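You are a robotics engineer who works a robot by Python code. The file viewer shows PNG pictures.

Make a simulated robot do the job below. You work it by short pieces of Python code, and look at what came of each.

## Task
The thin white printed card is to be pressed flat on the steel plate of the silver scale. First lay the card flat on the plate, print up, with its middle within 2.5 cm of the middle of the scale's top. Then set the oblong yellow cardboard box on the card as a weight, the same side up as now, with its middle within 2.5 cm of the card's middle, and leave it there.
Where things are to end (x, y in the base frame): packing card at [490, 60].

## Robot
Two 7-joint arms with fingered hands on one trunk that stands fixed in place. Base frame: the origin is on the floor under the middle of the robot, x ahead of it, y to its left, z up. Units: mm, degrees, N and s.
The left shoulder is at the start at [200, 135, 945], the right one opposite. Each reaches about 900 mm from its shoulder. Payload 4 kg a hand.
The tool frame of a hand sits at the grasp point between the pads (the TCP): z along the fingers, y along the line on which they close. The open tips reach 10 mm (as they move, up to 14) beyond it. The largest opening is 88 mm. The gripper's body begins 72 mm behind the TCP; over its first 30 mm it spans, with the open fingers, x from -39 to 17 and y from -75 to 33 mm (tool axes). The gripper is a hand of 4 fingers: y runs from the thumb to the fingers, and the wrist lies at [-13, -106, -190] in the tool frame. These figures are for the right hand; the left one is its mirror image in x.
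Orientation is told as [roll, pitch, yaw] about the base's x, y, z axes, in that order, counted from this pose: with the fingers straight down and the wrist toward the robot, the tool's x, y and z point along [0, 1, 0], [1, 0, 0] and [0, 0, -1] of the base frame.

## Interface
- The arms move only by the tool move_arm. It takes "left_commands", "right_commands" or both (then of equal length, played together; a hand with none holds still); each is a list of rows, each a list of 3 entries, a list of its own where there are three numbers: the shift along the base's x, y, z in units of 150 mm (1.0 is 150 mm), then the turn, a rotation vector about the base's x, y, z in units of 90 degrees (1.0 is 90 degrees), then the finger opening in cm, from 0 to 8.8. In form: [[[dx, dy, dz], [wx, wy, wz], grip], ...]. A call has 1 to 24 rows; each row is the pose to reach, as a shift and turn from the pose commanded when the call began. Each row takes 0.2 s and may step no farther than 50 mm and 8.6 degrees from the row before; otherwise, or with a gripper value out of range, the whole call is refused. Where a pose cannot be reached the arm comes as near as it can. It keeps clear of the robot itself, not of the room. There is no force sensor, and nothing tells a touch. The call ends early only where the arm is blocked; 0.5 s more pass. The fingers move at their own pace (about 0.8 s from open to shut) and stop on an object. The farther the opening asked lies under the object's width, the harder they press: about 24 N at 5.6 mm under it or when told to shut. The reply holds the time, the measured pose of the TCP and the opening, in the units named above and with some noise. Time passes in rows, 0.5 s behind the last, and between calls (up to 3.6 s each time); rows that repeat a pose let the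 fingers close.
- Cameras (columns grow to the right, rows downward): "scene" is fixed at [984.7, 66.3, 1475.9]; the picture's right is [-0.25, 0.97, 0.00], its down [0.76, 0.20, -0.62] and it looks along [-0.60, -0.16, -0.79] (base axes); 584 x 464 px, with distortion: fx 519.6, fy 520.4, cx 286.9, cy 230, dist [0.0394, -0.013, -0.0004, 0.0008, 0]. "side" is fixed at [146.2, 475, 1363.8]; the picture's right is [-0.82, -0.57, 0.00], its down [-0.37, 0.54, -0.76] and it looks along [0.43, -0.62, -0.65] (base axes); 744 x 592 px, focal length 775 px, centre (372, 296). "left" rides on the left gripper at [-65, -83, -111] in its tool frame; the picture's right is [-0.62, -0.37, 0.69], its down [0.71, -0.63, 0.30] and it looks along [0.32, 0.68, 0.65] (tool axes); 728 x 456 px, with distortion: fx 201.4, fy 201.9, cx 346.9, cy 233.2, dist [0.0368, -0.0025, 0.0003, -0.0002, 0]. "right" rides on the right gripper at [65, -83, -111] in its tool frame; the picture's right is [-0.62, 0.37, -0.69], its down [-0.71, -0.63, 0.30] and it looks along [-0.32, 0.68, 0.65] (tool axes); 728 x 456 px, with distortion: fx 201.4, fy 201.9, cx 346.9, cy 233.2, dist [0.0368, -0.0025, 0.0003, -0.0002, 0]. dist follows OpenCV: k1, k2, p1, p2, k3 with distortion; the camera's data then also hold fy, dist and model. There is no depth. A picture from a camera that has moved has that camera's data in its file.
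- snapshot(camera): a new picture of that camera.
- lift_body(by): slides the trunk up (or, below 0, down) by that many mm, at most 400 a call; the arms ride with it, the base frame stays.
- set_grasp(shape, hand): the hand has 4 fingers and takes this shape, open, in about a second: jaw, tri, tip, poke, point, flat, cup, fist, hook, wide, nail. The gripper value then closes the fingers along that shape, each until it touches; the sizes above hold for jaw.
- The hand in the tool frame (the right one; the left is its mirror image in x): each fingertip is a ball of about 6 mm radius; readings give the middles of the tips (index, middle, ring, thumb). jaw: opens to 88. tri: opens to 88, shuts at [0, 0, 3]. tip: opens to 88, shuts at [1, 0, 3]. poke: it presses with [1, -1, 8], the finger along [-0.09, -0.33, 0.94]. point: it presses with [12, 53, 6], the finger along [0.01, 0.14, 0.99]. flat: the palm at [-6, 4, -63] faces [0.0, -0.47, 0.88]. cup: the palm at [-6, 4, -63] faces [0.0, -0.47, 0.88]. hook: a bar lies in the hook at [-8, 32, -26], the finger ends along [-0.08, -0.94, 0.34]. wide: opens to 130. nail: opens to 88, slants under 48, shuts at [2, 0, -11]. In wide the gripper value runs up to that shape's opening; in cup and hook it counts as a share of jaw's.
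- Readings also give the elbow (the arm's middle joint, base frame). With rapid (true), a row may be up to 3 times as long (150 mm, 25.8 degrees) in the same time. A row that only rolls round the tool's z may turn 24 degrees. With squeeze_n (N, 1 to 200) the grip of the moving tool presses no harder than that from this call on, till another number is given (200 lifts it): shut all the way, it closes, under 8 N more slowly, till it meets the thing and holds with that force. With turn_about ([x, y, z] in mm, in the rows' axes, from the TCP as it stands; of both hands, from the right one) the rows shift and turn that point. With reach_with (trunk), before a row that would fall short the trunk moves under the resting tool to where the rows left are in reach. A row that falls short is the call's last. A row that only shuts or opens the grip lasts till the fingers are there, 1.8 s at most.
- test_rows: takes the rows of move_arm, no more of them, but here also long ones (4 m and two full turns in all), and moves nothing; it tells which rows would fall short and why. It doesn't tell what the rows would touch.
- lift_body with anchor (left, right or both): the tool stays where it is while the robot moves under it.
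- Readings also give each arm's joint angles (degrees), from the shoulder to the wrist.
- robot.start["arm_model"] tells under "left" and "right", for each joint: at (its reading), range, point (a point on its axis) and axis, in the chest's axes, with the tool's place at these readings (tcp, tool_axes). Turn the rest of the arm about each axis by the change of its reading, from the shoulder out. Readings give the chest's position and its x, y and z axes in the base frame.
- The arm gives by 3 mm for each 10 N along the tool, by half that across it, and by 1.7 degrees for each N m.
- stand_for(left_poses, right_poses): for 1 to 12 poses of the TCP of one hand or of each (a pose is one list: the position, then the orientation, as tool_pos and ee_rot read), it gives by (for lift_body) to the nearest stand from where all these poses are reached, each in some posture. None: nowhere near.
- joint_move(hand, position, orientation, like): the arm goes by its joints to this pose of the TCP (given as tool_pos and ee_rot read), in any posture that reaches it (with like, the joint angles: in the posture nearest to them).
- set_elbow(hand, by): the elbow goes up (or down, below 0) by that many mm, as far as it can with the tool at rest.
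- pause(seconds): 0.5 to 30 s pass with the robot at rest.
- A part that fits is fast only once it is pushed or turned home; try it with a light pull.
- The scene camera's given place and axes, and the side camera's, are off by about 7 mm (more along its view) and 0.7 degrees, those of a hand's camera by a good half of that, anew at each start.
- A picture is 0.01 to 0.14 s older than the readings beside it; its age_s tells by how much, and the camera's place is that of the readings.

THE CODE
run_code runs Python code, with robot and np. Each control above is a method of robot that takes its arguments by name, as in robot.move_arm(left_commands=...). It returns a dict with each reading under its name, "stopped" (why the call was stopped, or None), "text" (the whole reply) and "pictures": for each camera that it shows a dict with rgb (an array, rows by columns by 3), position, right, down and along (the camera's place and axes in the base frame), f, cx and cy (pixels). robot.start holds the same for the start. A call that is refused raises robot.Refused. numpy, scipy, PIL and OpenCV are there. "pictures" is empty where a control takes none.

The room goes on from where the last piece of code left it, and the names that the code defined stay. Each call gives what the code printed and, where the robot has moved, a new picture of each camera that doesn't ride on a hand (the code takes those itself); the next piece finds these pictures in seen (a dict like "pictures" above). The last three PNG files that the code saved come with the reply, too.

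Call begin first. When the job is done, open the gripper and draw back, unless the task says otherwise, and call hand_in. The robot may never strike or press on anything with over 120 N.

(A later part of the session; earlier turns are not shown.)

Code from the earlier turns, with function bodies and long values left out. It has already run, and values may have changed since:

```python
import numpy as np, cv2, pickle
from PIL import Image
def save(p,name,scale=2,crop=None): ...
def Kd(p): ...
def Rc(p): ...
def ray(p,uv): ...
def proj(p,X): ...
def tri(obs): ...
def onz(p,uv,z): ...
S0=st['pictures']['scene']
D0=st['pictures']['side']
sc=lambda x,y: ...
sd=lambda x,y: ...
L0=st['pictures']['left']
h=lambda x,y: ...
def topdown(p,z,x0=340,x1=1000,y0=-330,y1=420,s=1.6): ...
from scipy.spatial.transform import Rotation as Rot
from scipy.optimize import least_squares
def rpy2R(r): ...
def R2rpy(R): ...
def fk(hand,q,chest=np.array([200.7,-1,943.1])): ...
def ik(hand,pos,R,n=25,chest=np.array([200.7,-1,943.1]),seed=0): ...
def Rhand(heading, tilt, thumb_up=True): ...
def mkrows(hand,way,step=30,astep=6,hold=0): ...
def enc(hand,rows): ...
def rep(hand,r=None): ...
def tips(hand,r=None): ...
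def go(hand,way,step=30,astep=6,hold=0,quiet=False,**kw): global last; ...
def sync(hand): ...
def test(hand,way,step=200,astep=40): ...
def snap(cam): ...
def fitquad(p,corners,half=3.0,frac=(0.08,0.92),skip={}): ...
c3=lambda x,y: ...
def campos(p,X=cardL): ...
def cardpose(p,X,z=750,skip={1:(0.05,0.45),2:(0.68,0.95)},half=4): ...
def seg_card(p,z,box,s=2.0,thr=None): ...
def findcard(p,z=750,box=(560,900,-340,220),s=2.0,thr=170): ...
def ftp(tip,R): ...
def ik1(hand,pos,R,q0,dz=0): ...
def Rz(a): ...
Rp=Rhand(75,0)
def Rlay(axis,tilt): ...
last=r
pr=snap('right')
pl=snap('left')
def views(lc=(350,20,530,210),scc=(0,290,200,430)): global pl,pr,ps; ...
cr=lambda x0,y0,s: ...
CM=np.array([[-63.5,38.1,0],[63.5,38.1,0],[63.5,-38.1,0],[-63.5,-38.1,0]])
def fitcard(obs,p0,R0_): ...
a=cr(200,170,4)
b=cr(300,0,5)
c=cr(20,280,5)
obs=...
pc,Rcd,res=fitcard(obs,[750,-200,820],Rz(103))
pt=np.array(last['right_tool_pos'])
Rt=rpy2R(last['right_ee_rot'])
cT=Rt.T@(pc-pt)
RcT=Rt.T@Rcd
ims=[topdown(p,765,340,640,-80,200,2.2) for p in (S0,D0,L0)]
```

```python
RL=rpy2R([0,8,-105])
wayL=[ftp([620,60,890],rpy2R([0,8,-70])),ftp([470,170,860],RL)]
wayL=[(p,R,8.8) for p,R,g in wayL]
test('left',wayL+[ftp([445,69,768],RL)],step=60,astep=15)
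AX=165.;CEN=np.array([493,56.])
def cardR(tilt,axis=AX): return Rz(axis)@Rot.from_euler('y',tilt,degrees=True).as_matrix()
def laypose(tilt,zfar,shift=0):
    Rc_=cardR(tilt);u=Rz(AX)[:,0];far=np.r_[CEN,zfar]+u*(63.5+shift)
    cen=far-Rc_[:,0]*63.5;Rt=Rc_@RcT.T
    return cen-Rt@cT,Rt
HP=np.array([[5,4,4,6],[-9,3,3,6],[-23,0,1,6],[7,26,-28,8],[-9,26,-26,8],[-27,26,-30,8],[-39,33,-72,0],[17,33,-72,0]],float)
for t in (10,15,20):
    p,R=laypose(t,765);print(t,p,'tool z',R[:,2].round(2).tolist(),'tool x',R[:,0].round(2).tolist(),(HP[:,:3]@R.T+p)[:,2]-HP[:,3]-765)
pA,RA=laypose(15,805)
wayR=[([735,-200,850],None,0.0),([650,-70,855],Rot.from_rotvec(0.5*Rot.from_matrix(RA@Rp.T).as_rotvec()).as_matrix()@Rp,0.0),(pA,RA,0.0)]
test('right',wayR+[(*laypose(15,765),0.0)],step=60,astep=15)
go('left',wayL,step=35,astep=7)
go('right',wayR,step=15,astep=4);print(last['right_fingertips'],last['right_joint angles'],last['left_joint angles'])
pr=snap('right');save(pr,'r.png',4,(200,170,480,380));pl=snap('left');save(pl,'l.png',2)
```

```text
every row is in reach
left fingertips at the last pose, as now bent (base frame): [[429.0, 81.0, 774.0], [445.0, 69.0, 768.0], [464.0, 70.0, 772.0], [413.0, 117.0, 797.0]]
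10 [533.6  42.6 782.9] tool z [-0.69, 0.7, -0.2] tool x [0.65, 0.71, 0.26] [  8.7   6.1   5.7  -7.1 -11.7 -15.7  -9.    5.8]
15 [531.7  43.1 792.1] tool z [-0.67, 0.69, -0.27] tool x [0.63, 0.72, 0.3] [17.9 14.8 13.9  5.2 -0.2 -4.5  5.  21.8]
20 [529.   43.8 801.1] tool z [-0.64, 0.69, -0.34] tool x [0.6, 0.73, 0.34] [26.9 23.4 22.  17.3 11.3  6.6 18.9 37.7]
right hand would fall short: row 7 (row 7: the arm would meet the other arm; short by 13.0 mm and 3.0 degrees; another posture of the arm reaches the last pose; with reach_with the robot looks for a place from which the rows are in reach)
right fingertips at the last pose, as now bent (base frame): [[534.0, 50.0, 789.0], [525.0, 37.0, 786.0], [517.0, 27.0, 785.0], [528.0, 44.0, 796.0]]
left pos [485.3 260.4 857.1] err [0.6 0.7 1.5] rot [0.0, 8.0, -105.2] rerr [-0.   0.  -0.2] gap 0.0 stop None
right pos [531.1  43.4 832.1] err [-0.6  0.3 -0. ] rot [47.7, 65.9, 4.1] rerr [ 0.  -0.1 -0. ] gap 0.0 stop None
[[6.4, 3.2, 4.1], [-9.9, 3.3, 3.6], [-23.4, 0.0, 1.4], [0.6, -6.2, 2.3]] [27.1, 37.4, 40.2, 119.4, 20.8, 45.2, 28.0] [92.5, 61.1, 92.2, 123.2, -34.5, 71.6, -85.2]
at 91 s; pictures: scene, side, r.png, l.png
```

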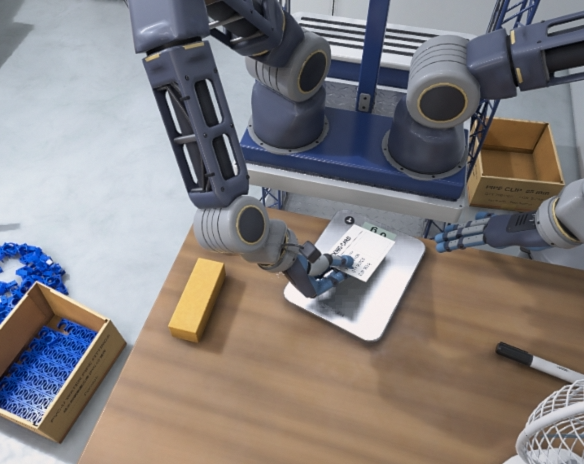

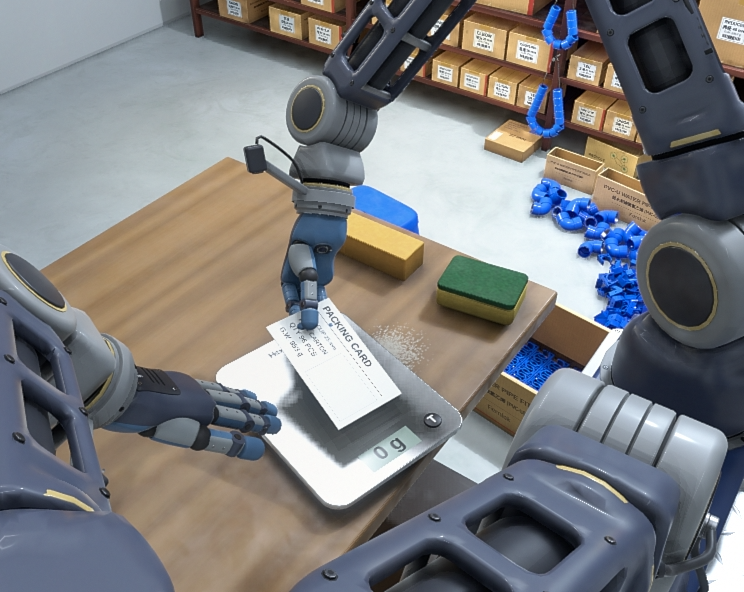

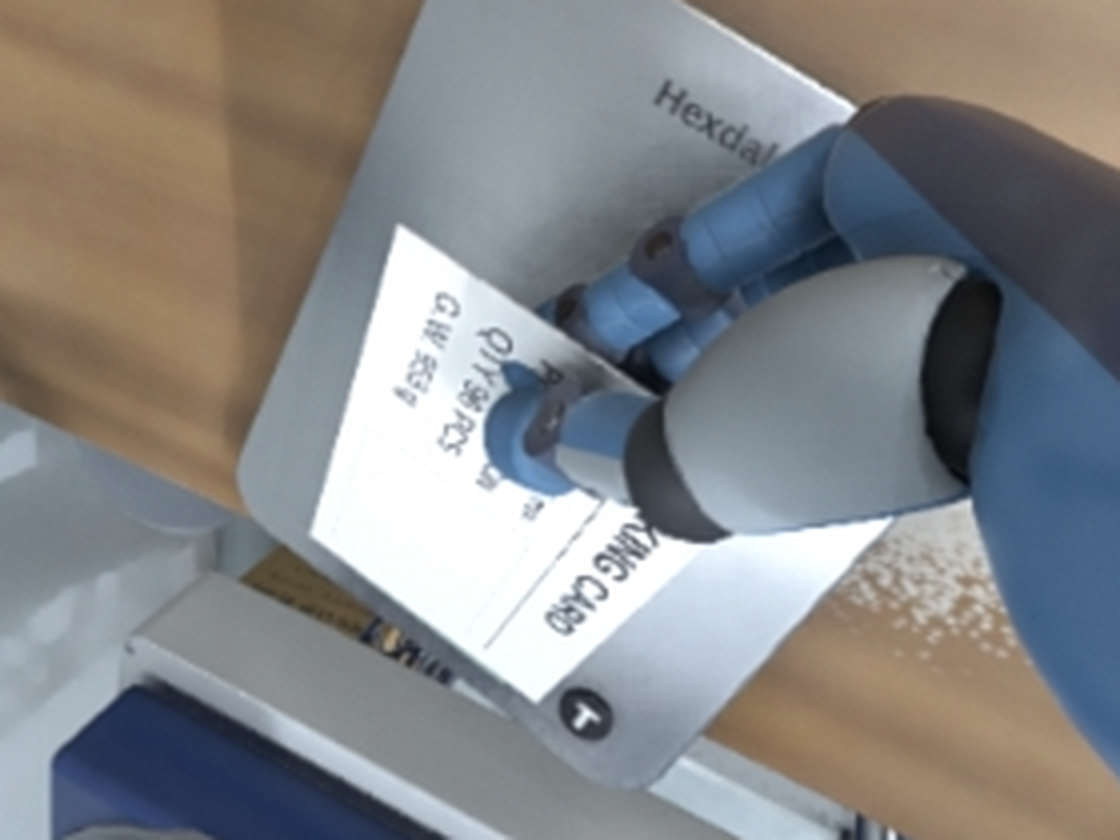

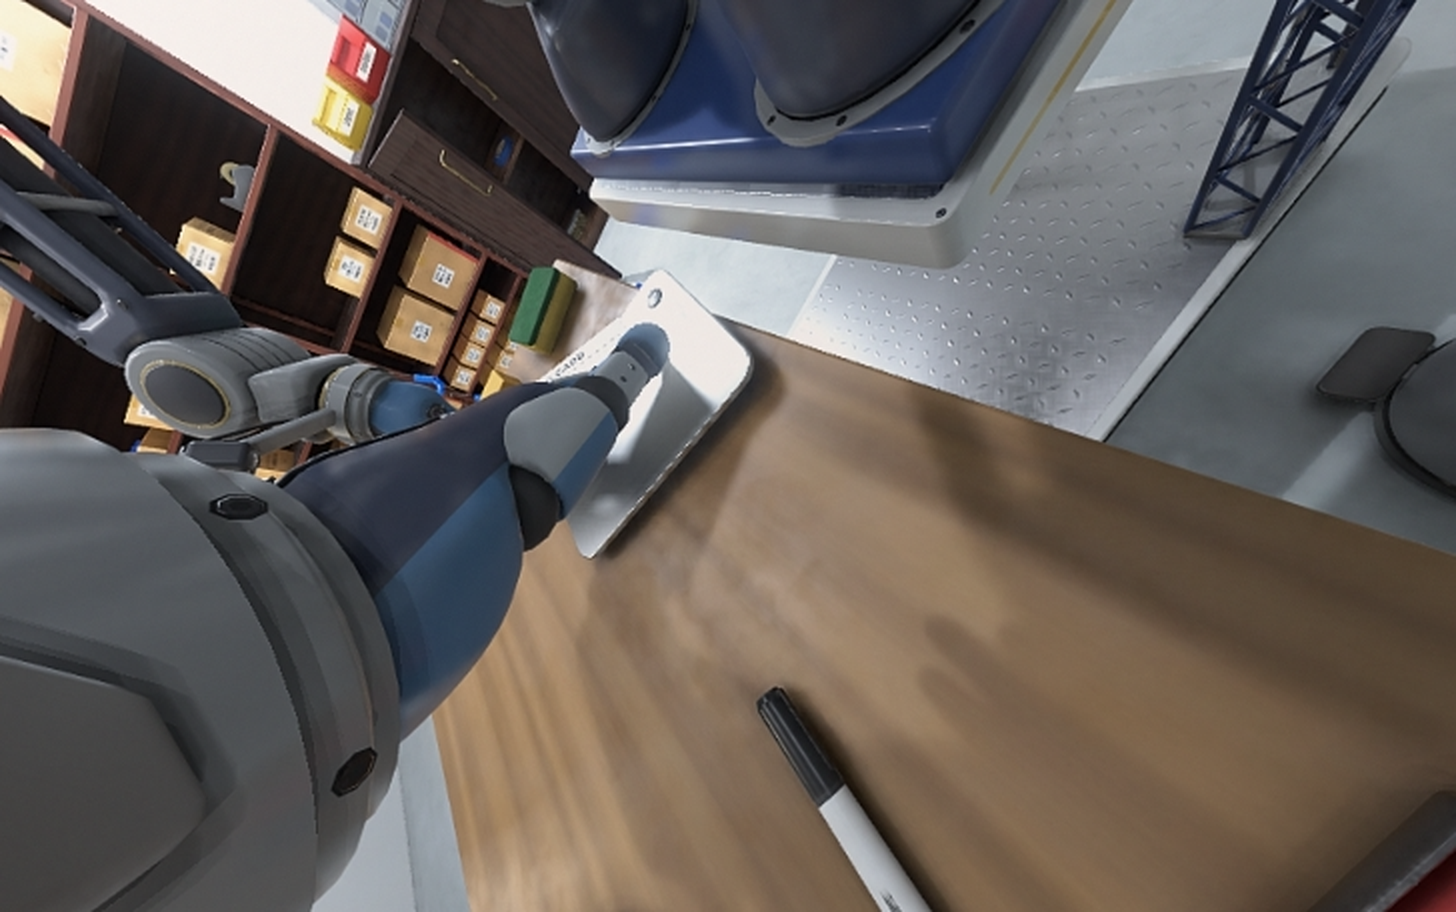

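```python
pB,RB_=laypose(23,780,shift=-2);pC,RC=laypose(23,765,shift=-2)
print(pC,(HP[:,:3]@RC.T+pC)[:,2]-HP[:,3]-765)
go('right',[(pB,RB_,0.0)],step=8,astep=3)
go('right',[(pC,RC,0.0)],step=4);print(last['right_fingertips'])
def views2():
    global pr,pd_,ps
    pr=snap('right');save(pr,'r.png',4,(200,170,480,380))
    pd_=snap('side');save(pd_,'d.png',4,(190,260,480,520))
    ps=snap('scene');save(ps,'s.png',6,(260,190,450,350))
views2()
```

```text
[529.   43.8 806.4] [32.2 28.4 26.8 24.5 18.1 13.2 27.2 47.1]
right pos [529.3  44.  821.4] err [0.3 0.2 0. ] rot [42.5, 58.4, -0.5] rerr [-0.1  0.1 -0. ] gap 0.0 stop None
right pos [530.2  44.9 806.6] err [1.2 1.1 0.2] rot [42.3, 58.4, -0.6] rerr [-0.2  0.1  0.1] gap 0.0 stop None
[[6.4, 3.2, 4.1], [-8.8, 2.6, 2.7], [-23.1, -1.1, 0.7], [0.6, -6.2, 2.3]]
at 93 s; pictures: scene, side, r.png, d.png, s.png
```

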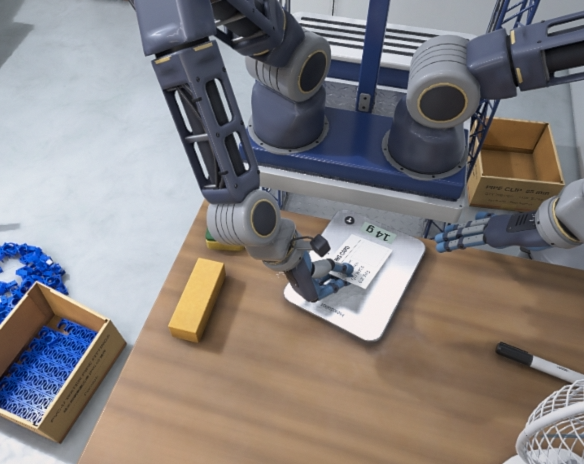

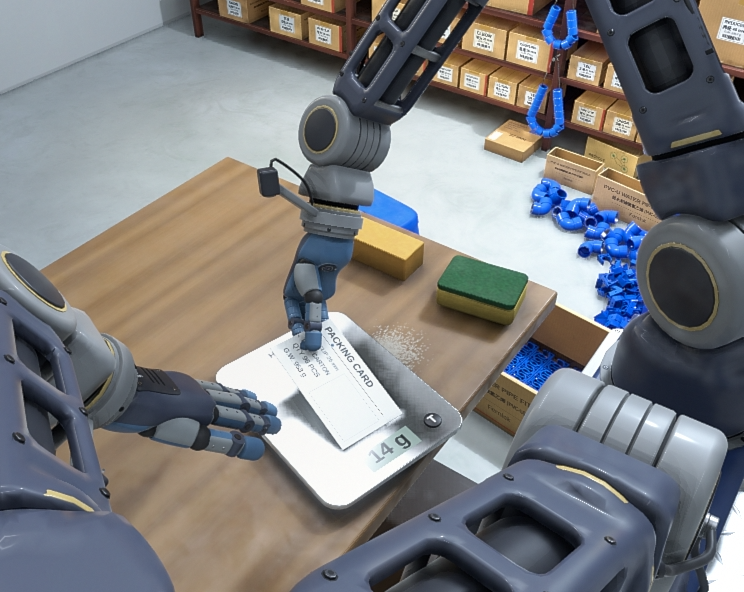

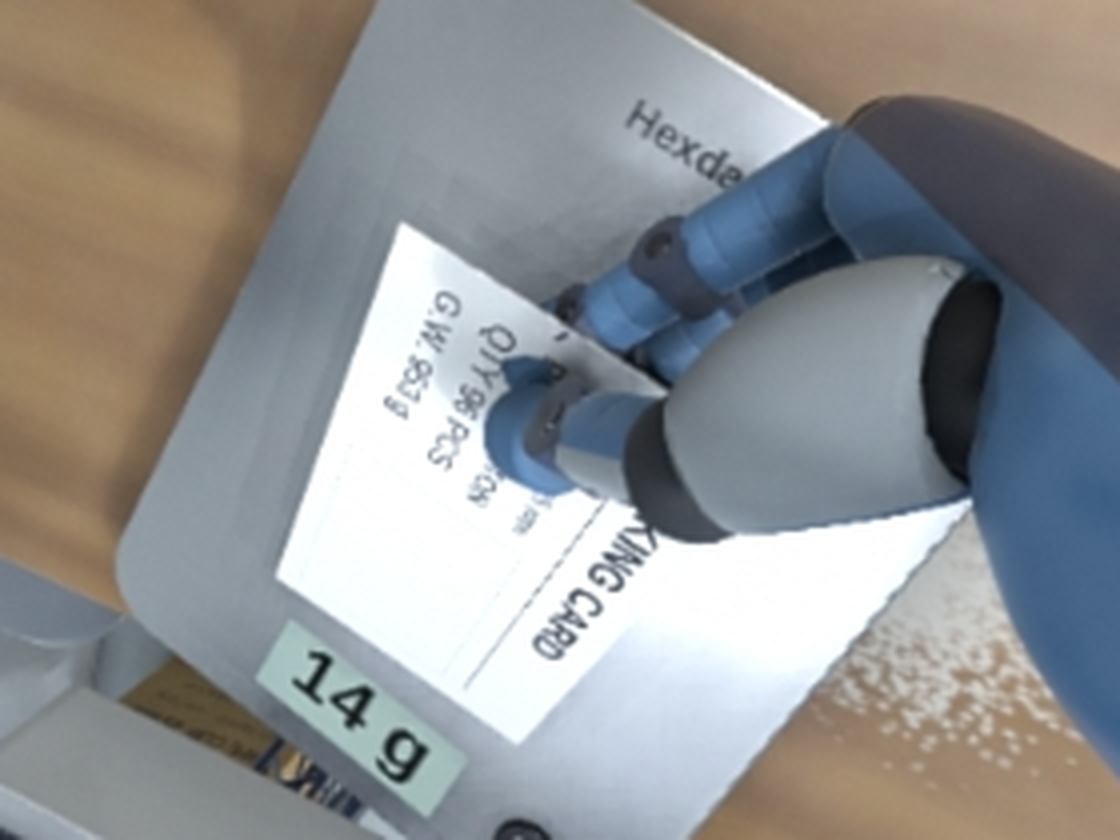

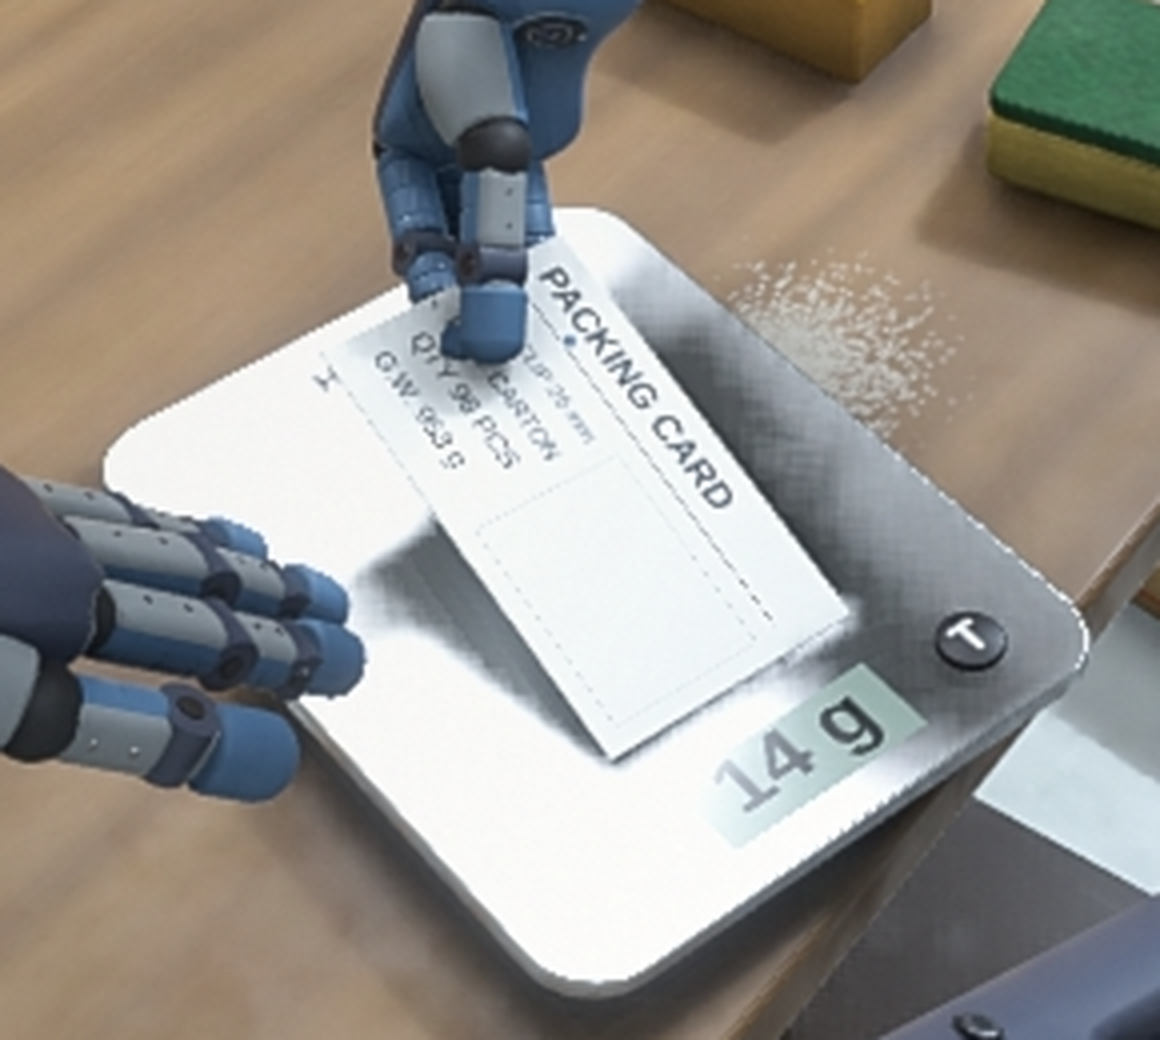

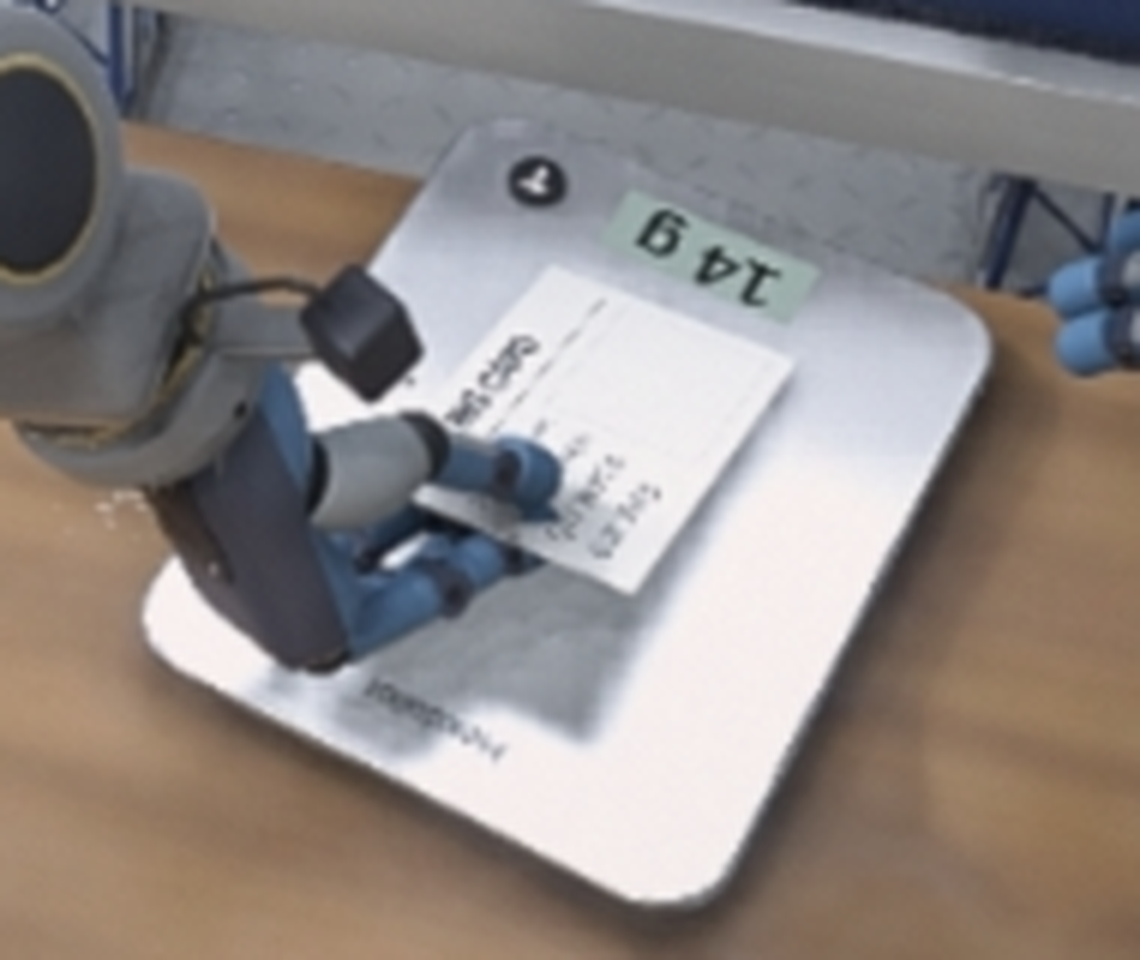

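```python
go('right',[(None,None,1.4)],hold=2);T=tips('right');print(last['right_fingertips'],T)
RE=Rhand(140,40);mt=np.array(last['right_fingertips'][1])
u=Rz(AX)[:,0]
tgt=np.r_[T[1,:2]-u[:2]*2,776.5]
pE=tgt-RE@mt;print(pE,np.array(last['right_fingertips'])@RE.T+pE)
go('right',[(pE+[0,0,8],RE,1.4),(pE,RE,1.4)],step=3,astep=3);print(tips('right'))
views2()
```

```text
right pos [530.1  44.9 806.7] err [1.1 1.1 0.3] rot [42.3, 58.4, -0.6] rerr [-0.2  0.1  0.1] gap 13.9 stop None
[[5.4, 13.2, 4.0], [-9.6, 12.5, 3.5], [-22.8, 12.7, -0.6], [0.2, -14.1, 1.7]] [[537.7  51.5 795.8]
 [528.9  40.2 791.3]
 [523.9  27.7 788.1]
 [521.8  46.3 818.1]]
[532.9  50.4 788.3] [[540.5  51.1 775.6]
 [530.8  39.6 776.5]
 [524.8  27.4 779. ]
 [525.1  57.3 798. ]]
right pos [532.7  50.3 788.8] err [-0.2 -0.1  0.5] rot [0.3, 50.0, -39.9] rerr [ 0.1 -0.1 -0.1] gap 13.8 stop None
[[540.4  51.  776.1]
 [530.6  39.9 778. ]
 [524.6  27.3 779.4]
 [524.9  57.1 798.5]]
at 97 s; pictures: scene, side, r.png, d.png, s.png
```

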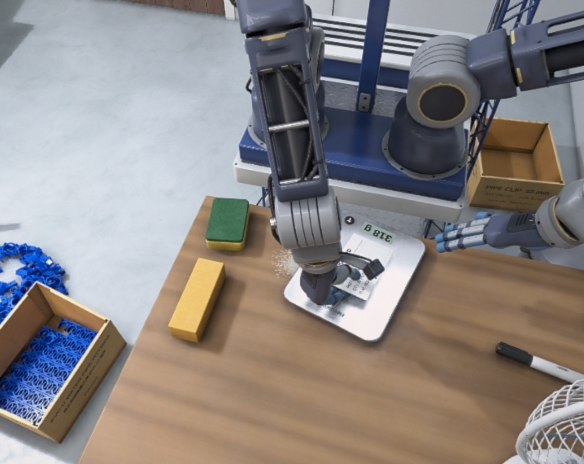

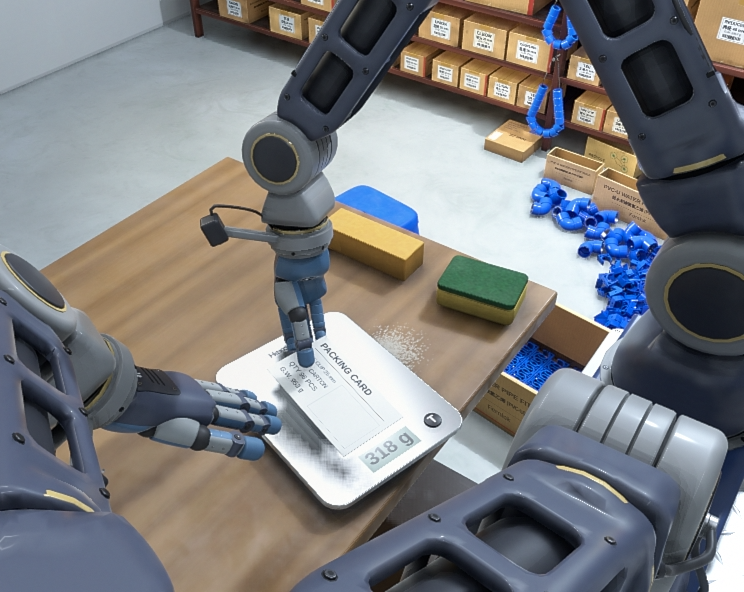

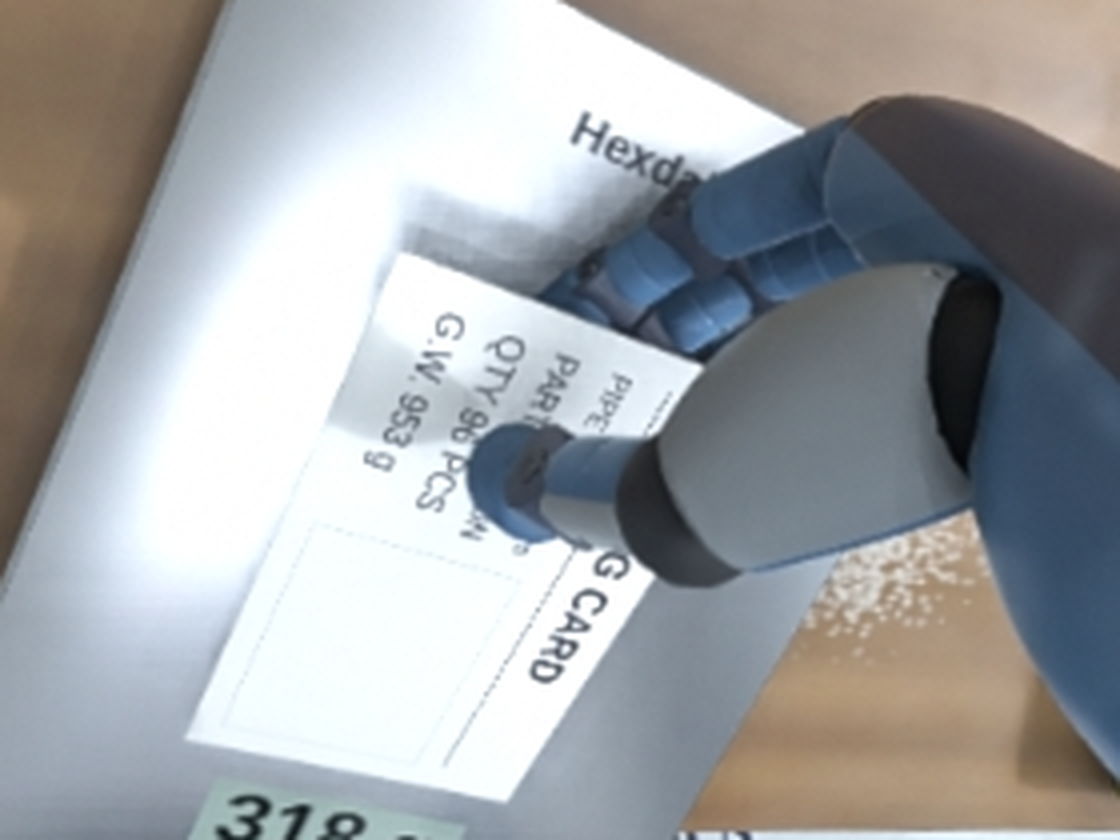

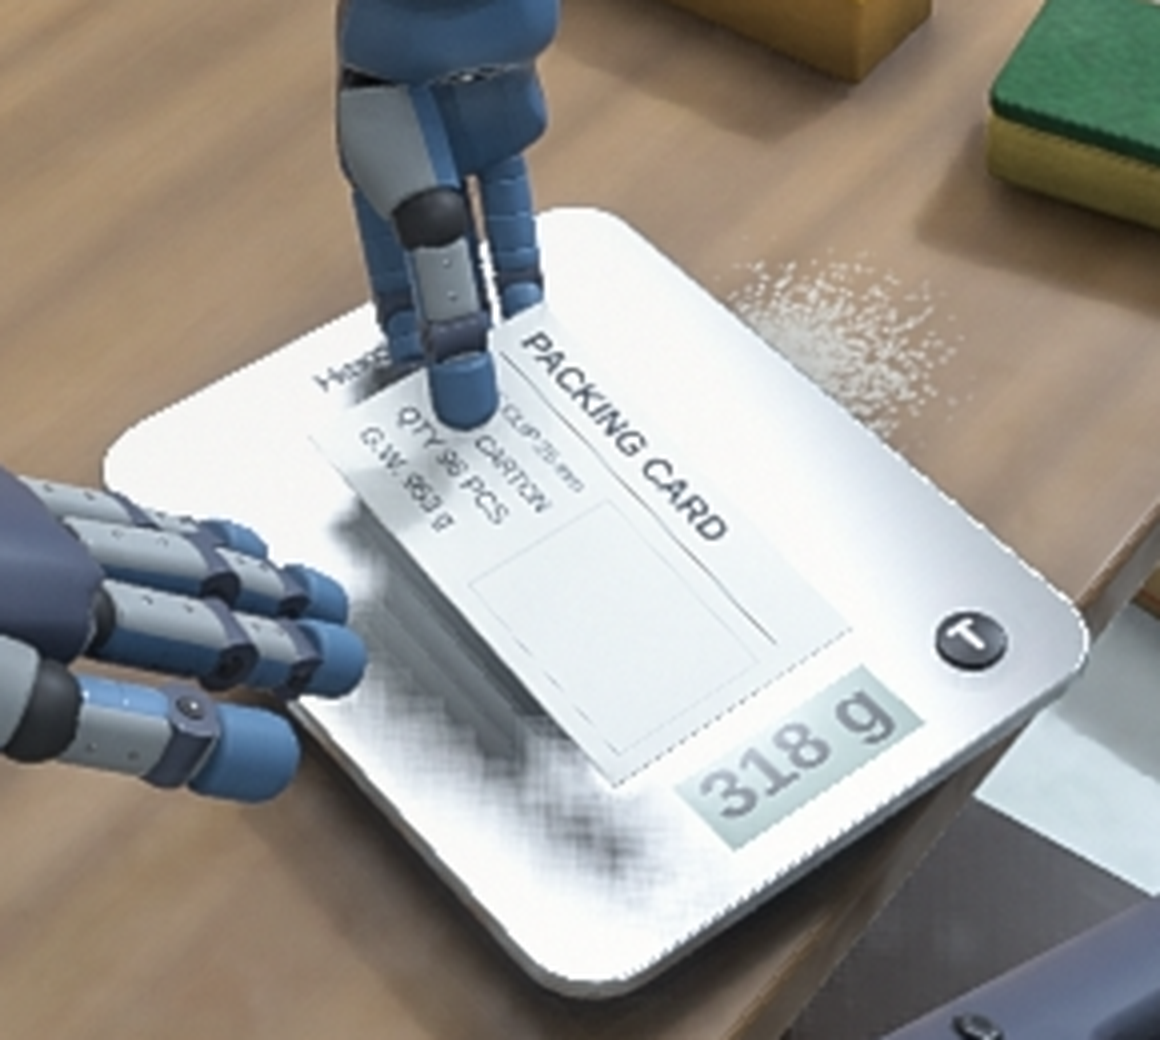

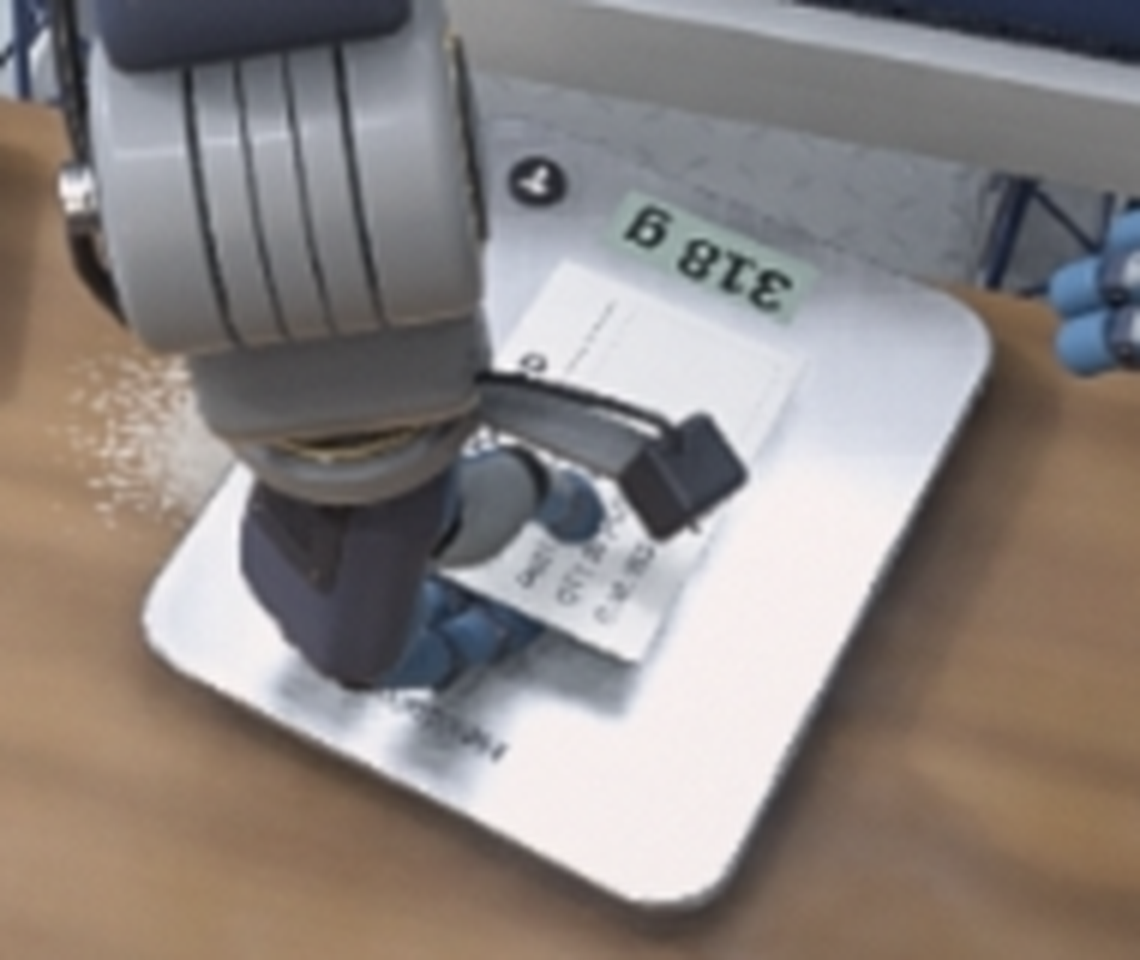

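```python
i0=topdown(pd_,765,400,600,-20,140,4)
go('right',[(pE+[0,0,2.5],RE,1.4)],step=3,hold=1)
go('right',[(pE+[0,0,2.5]-u*6,RE,1.4)],step=3,hold=1)
pd_=snap('side');i1=topdown(pd_,765,400,600,-20,140,4);Image.fromarray(np.hstack([i0,i1])).save('t.png')
pr=snap('right');save(pr,'r.png',4,(200,170,480,410))
```

```text
right pos [532.   51.2 790.6] err [-0.9  0.8 -0.2] rot [0.0, 50.0, -40.1] rerr [ 0.   0.  -0.1] gap 13.8 stop None
right pos [539.9  48.5 790.8] err [ 1.2 -0.4 -0. ] rot [0.0, 49.9, -40.1] rerr [-0.1 -0.1 -0.1] gap 13.8 stop None
at 99 s; pictures: scene, side, t.png, r.png
```

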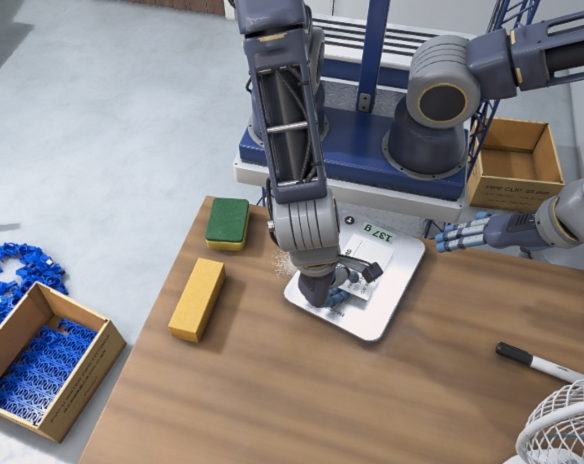

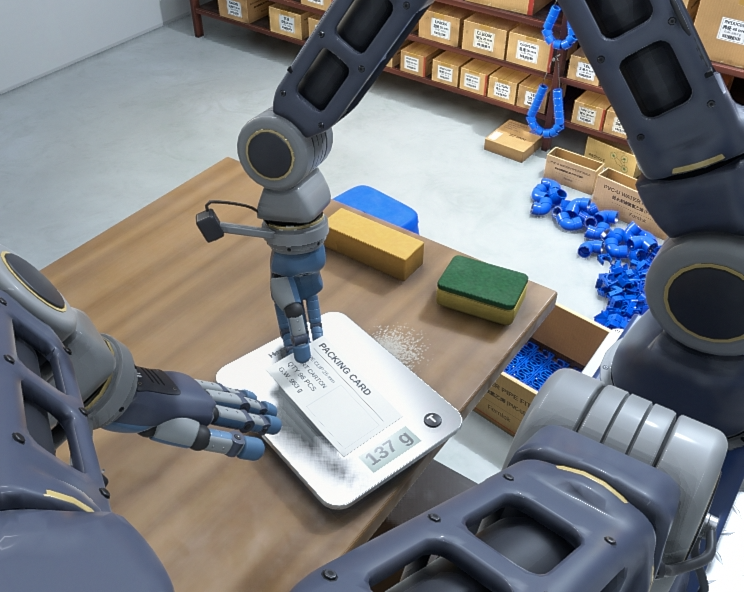

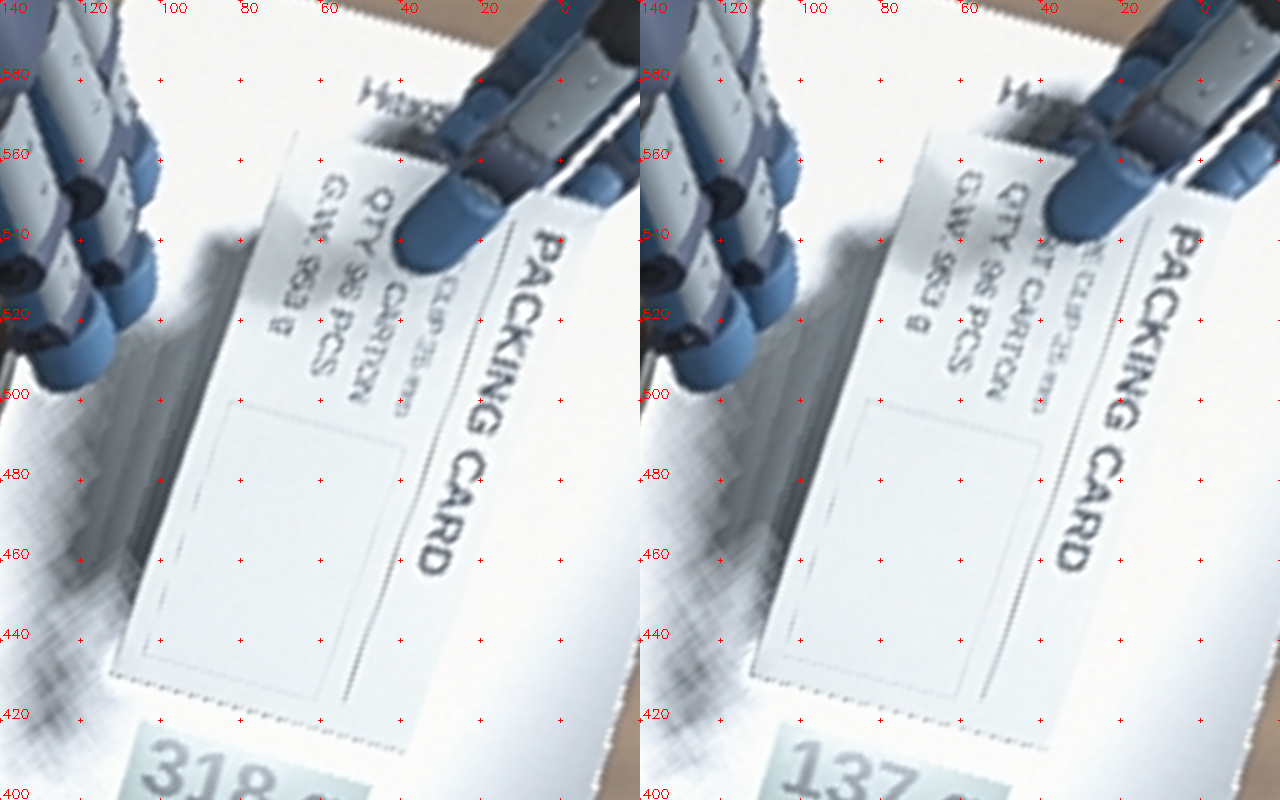

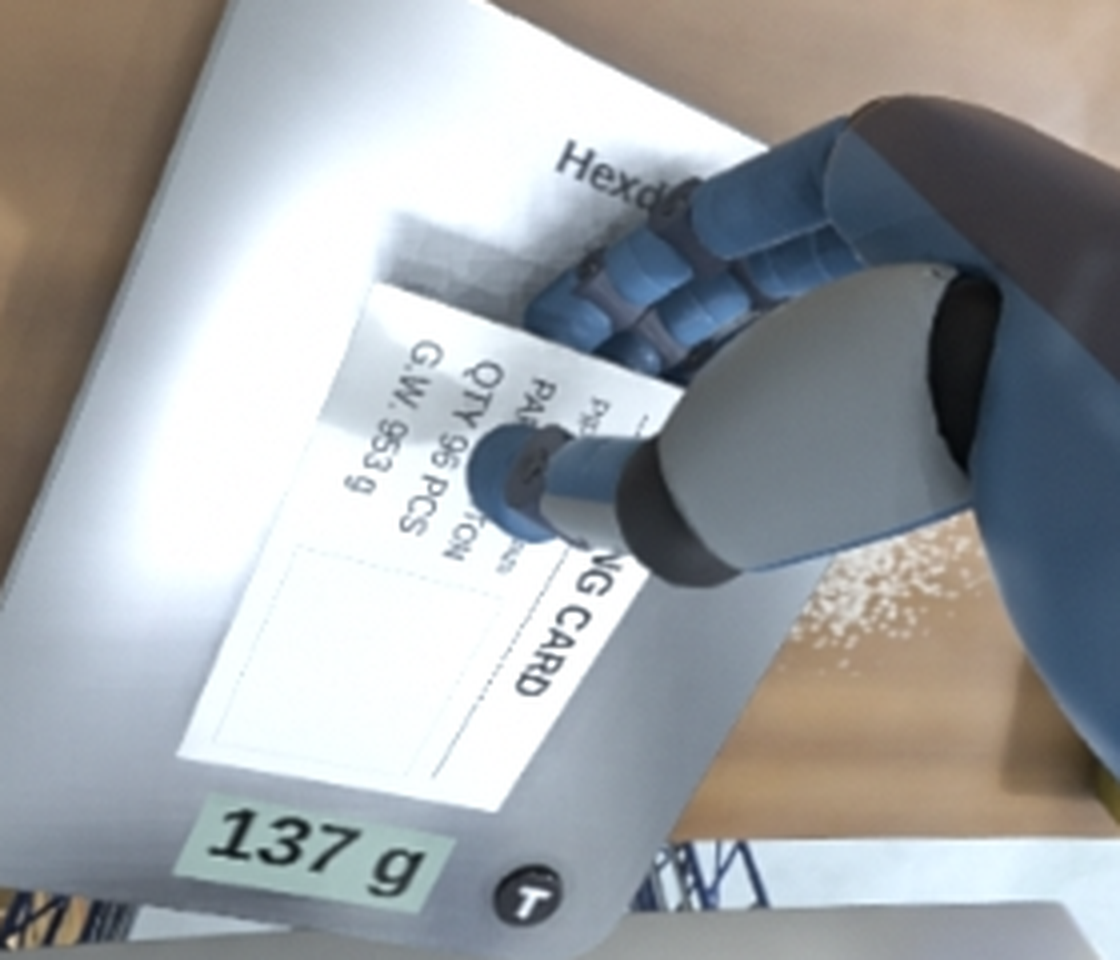

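```python
go('right',[(pE+[0,0,3.5]-u*24,RE,1.4)],step=2,hold=3)
pd_=snap('side');i1=topdown(pd_,765,400,600,-20,140,4);Image.fromarray(i1).save('t.png')
pr=snap('right');save(pr,'r.png',4,(200,170,480,410))
```

```text
right pos [555.9  44.8 791.5] err [-0.2  0.6 -0.3] rot [0.1, 50.1, -40.1] rerr [ 0.1  0.  -0.2] gap 14.2 stop None
at 102 s; pictures: scene, side, t.png, r.png
```

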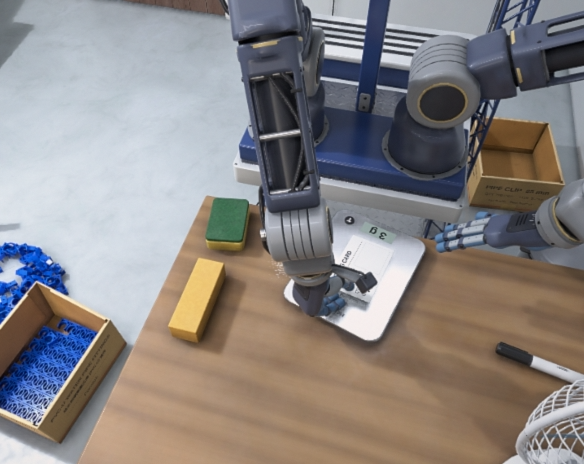

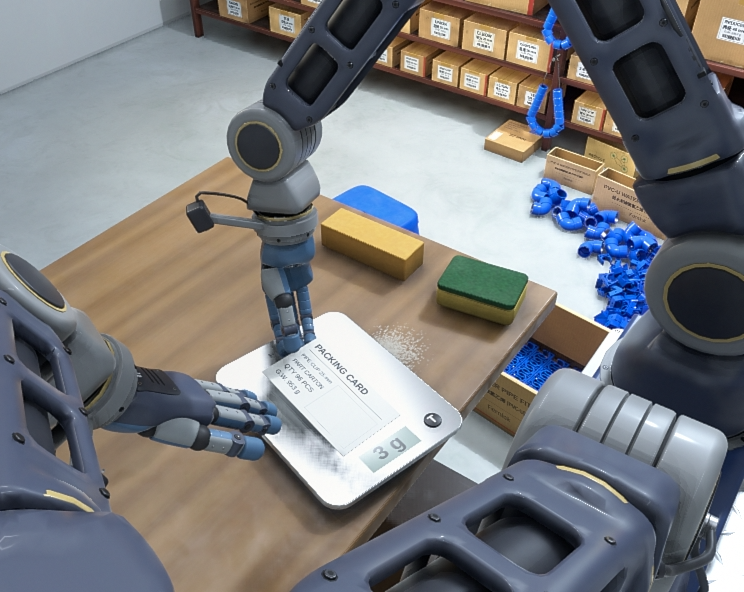

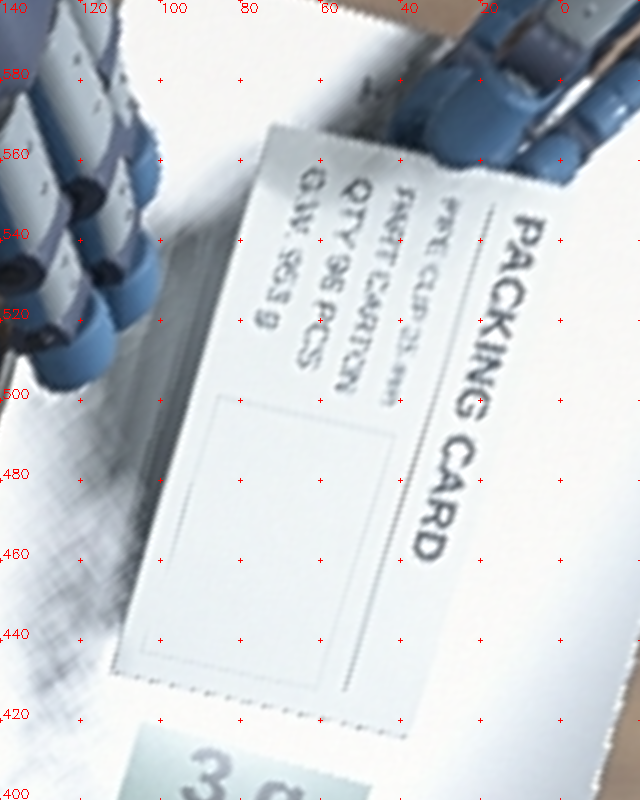

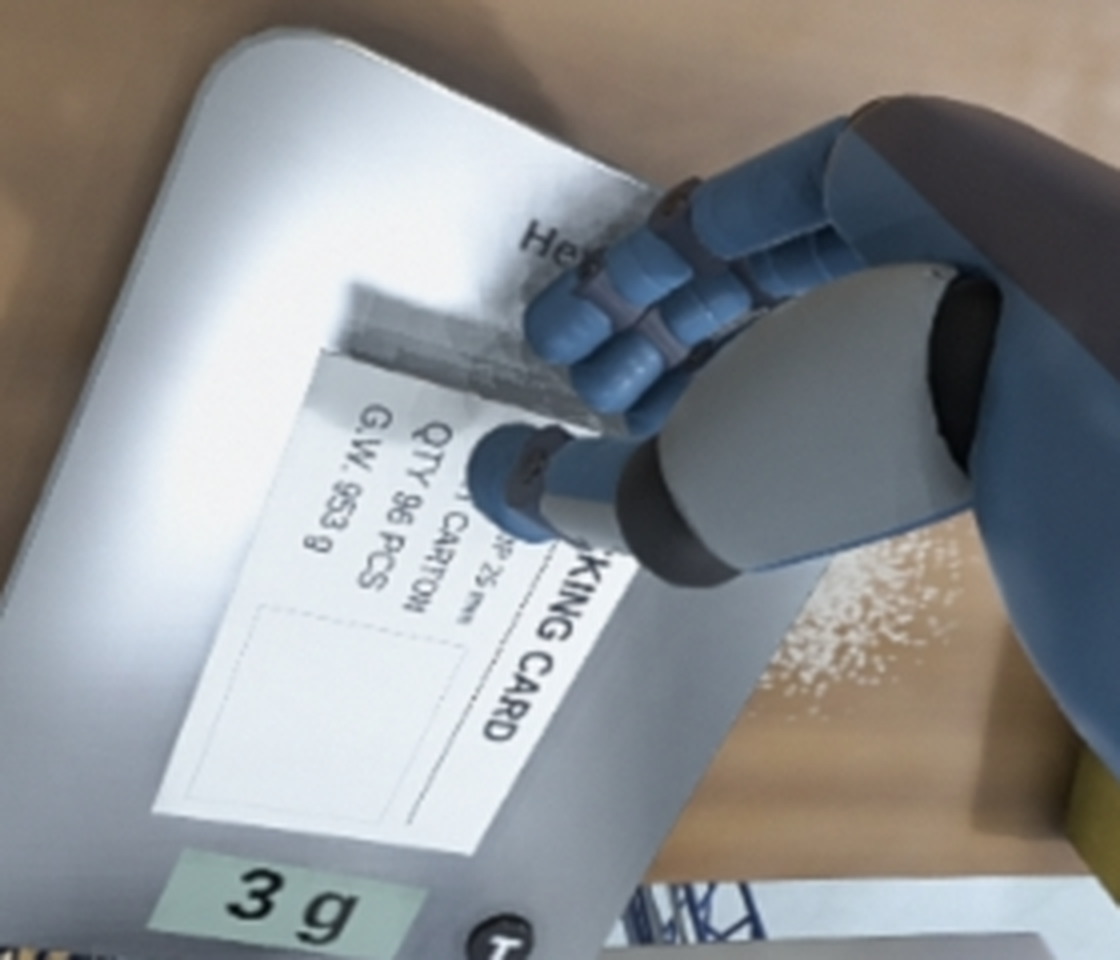

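```python
go('right',[(pE+[0,0,3.5]-u*38,RE,1.4)],step=2,hold=4)
pd_=snap('side');i1=topdown(pd_,765,400,600,-20,140,4);Image.fromarray(i1).save('t.png')
pr=snap('right');save(pr,'r.png',4,(200,170,480,410))
```

```text
right pos [570.2  41.1 791.8] err [ 0.6  0.5 -0. ] rot [0.1, 50.1, -40.1] rerr [ 0.1  0.  -0.2] gap 14.2 stop None
at 104 s; pictures: scene, side, t.png, r.png
```

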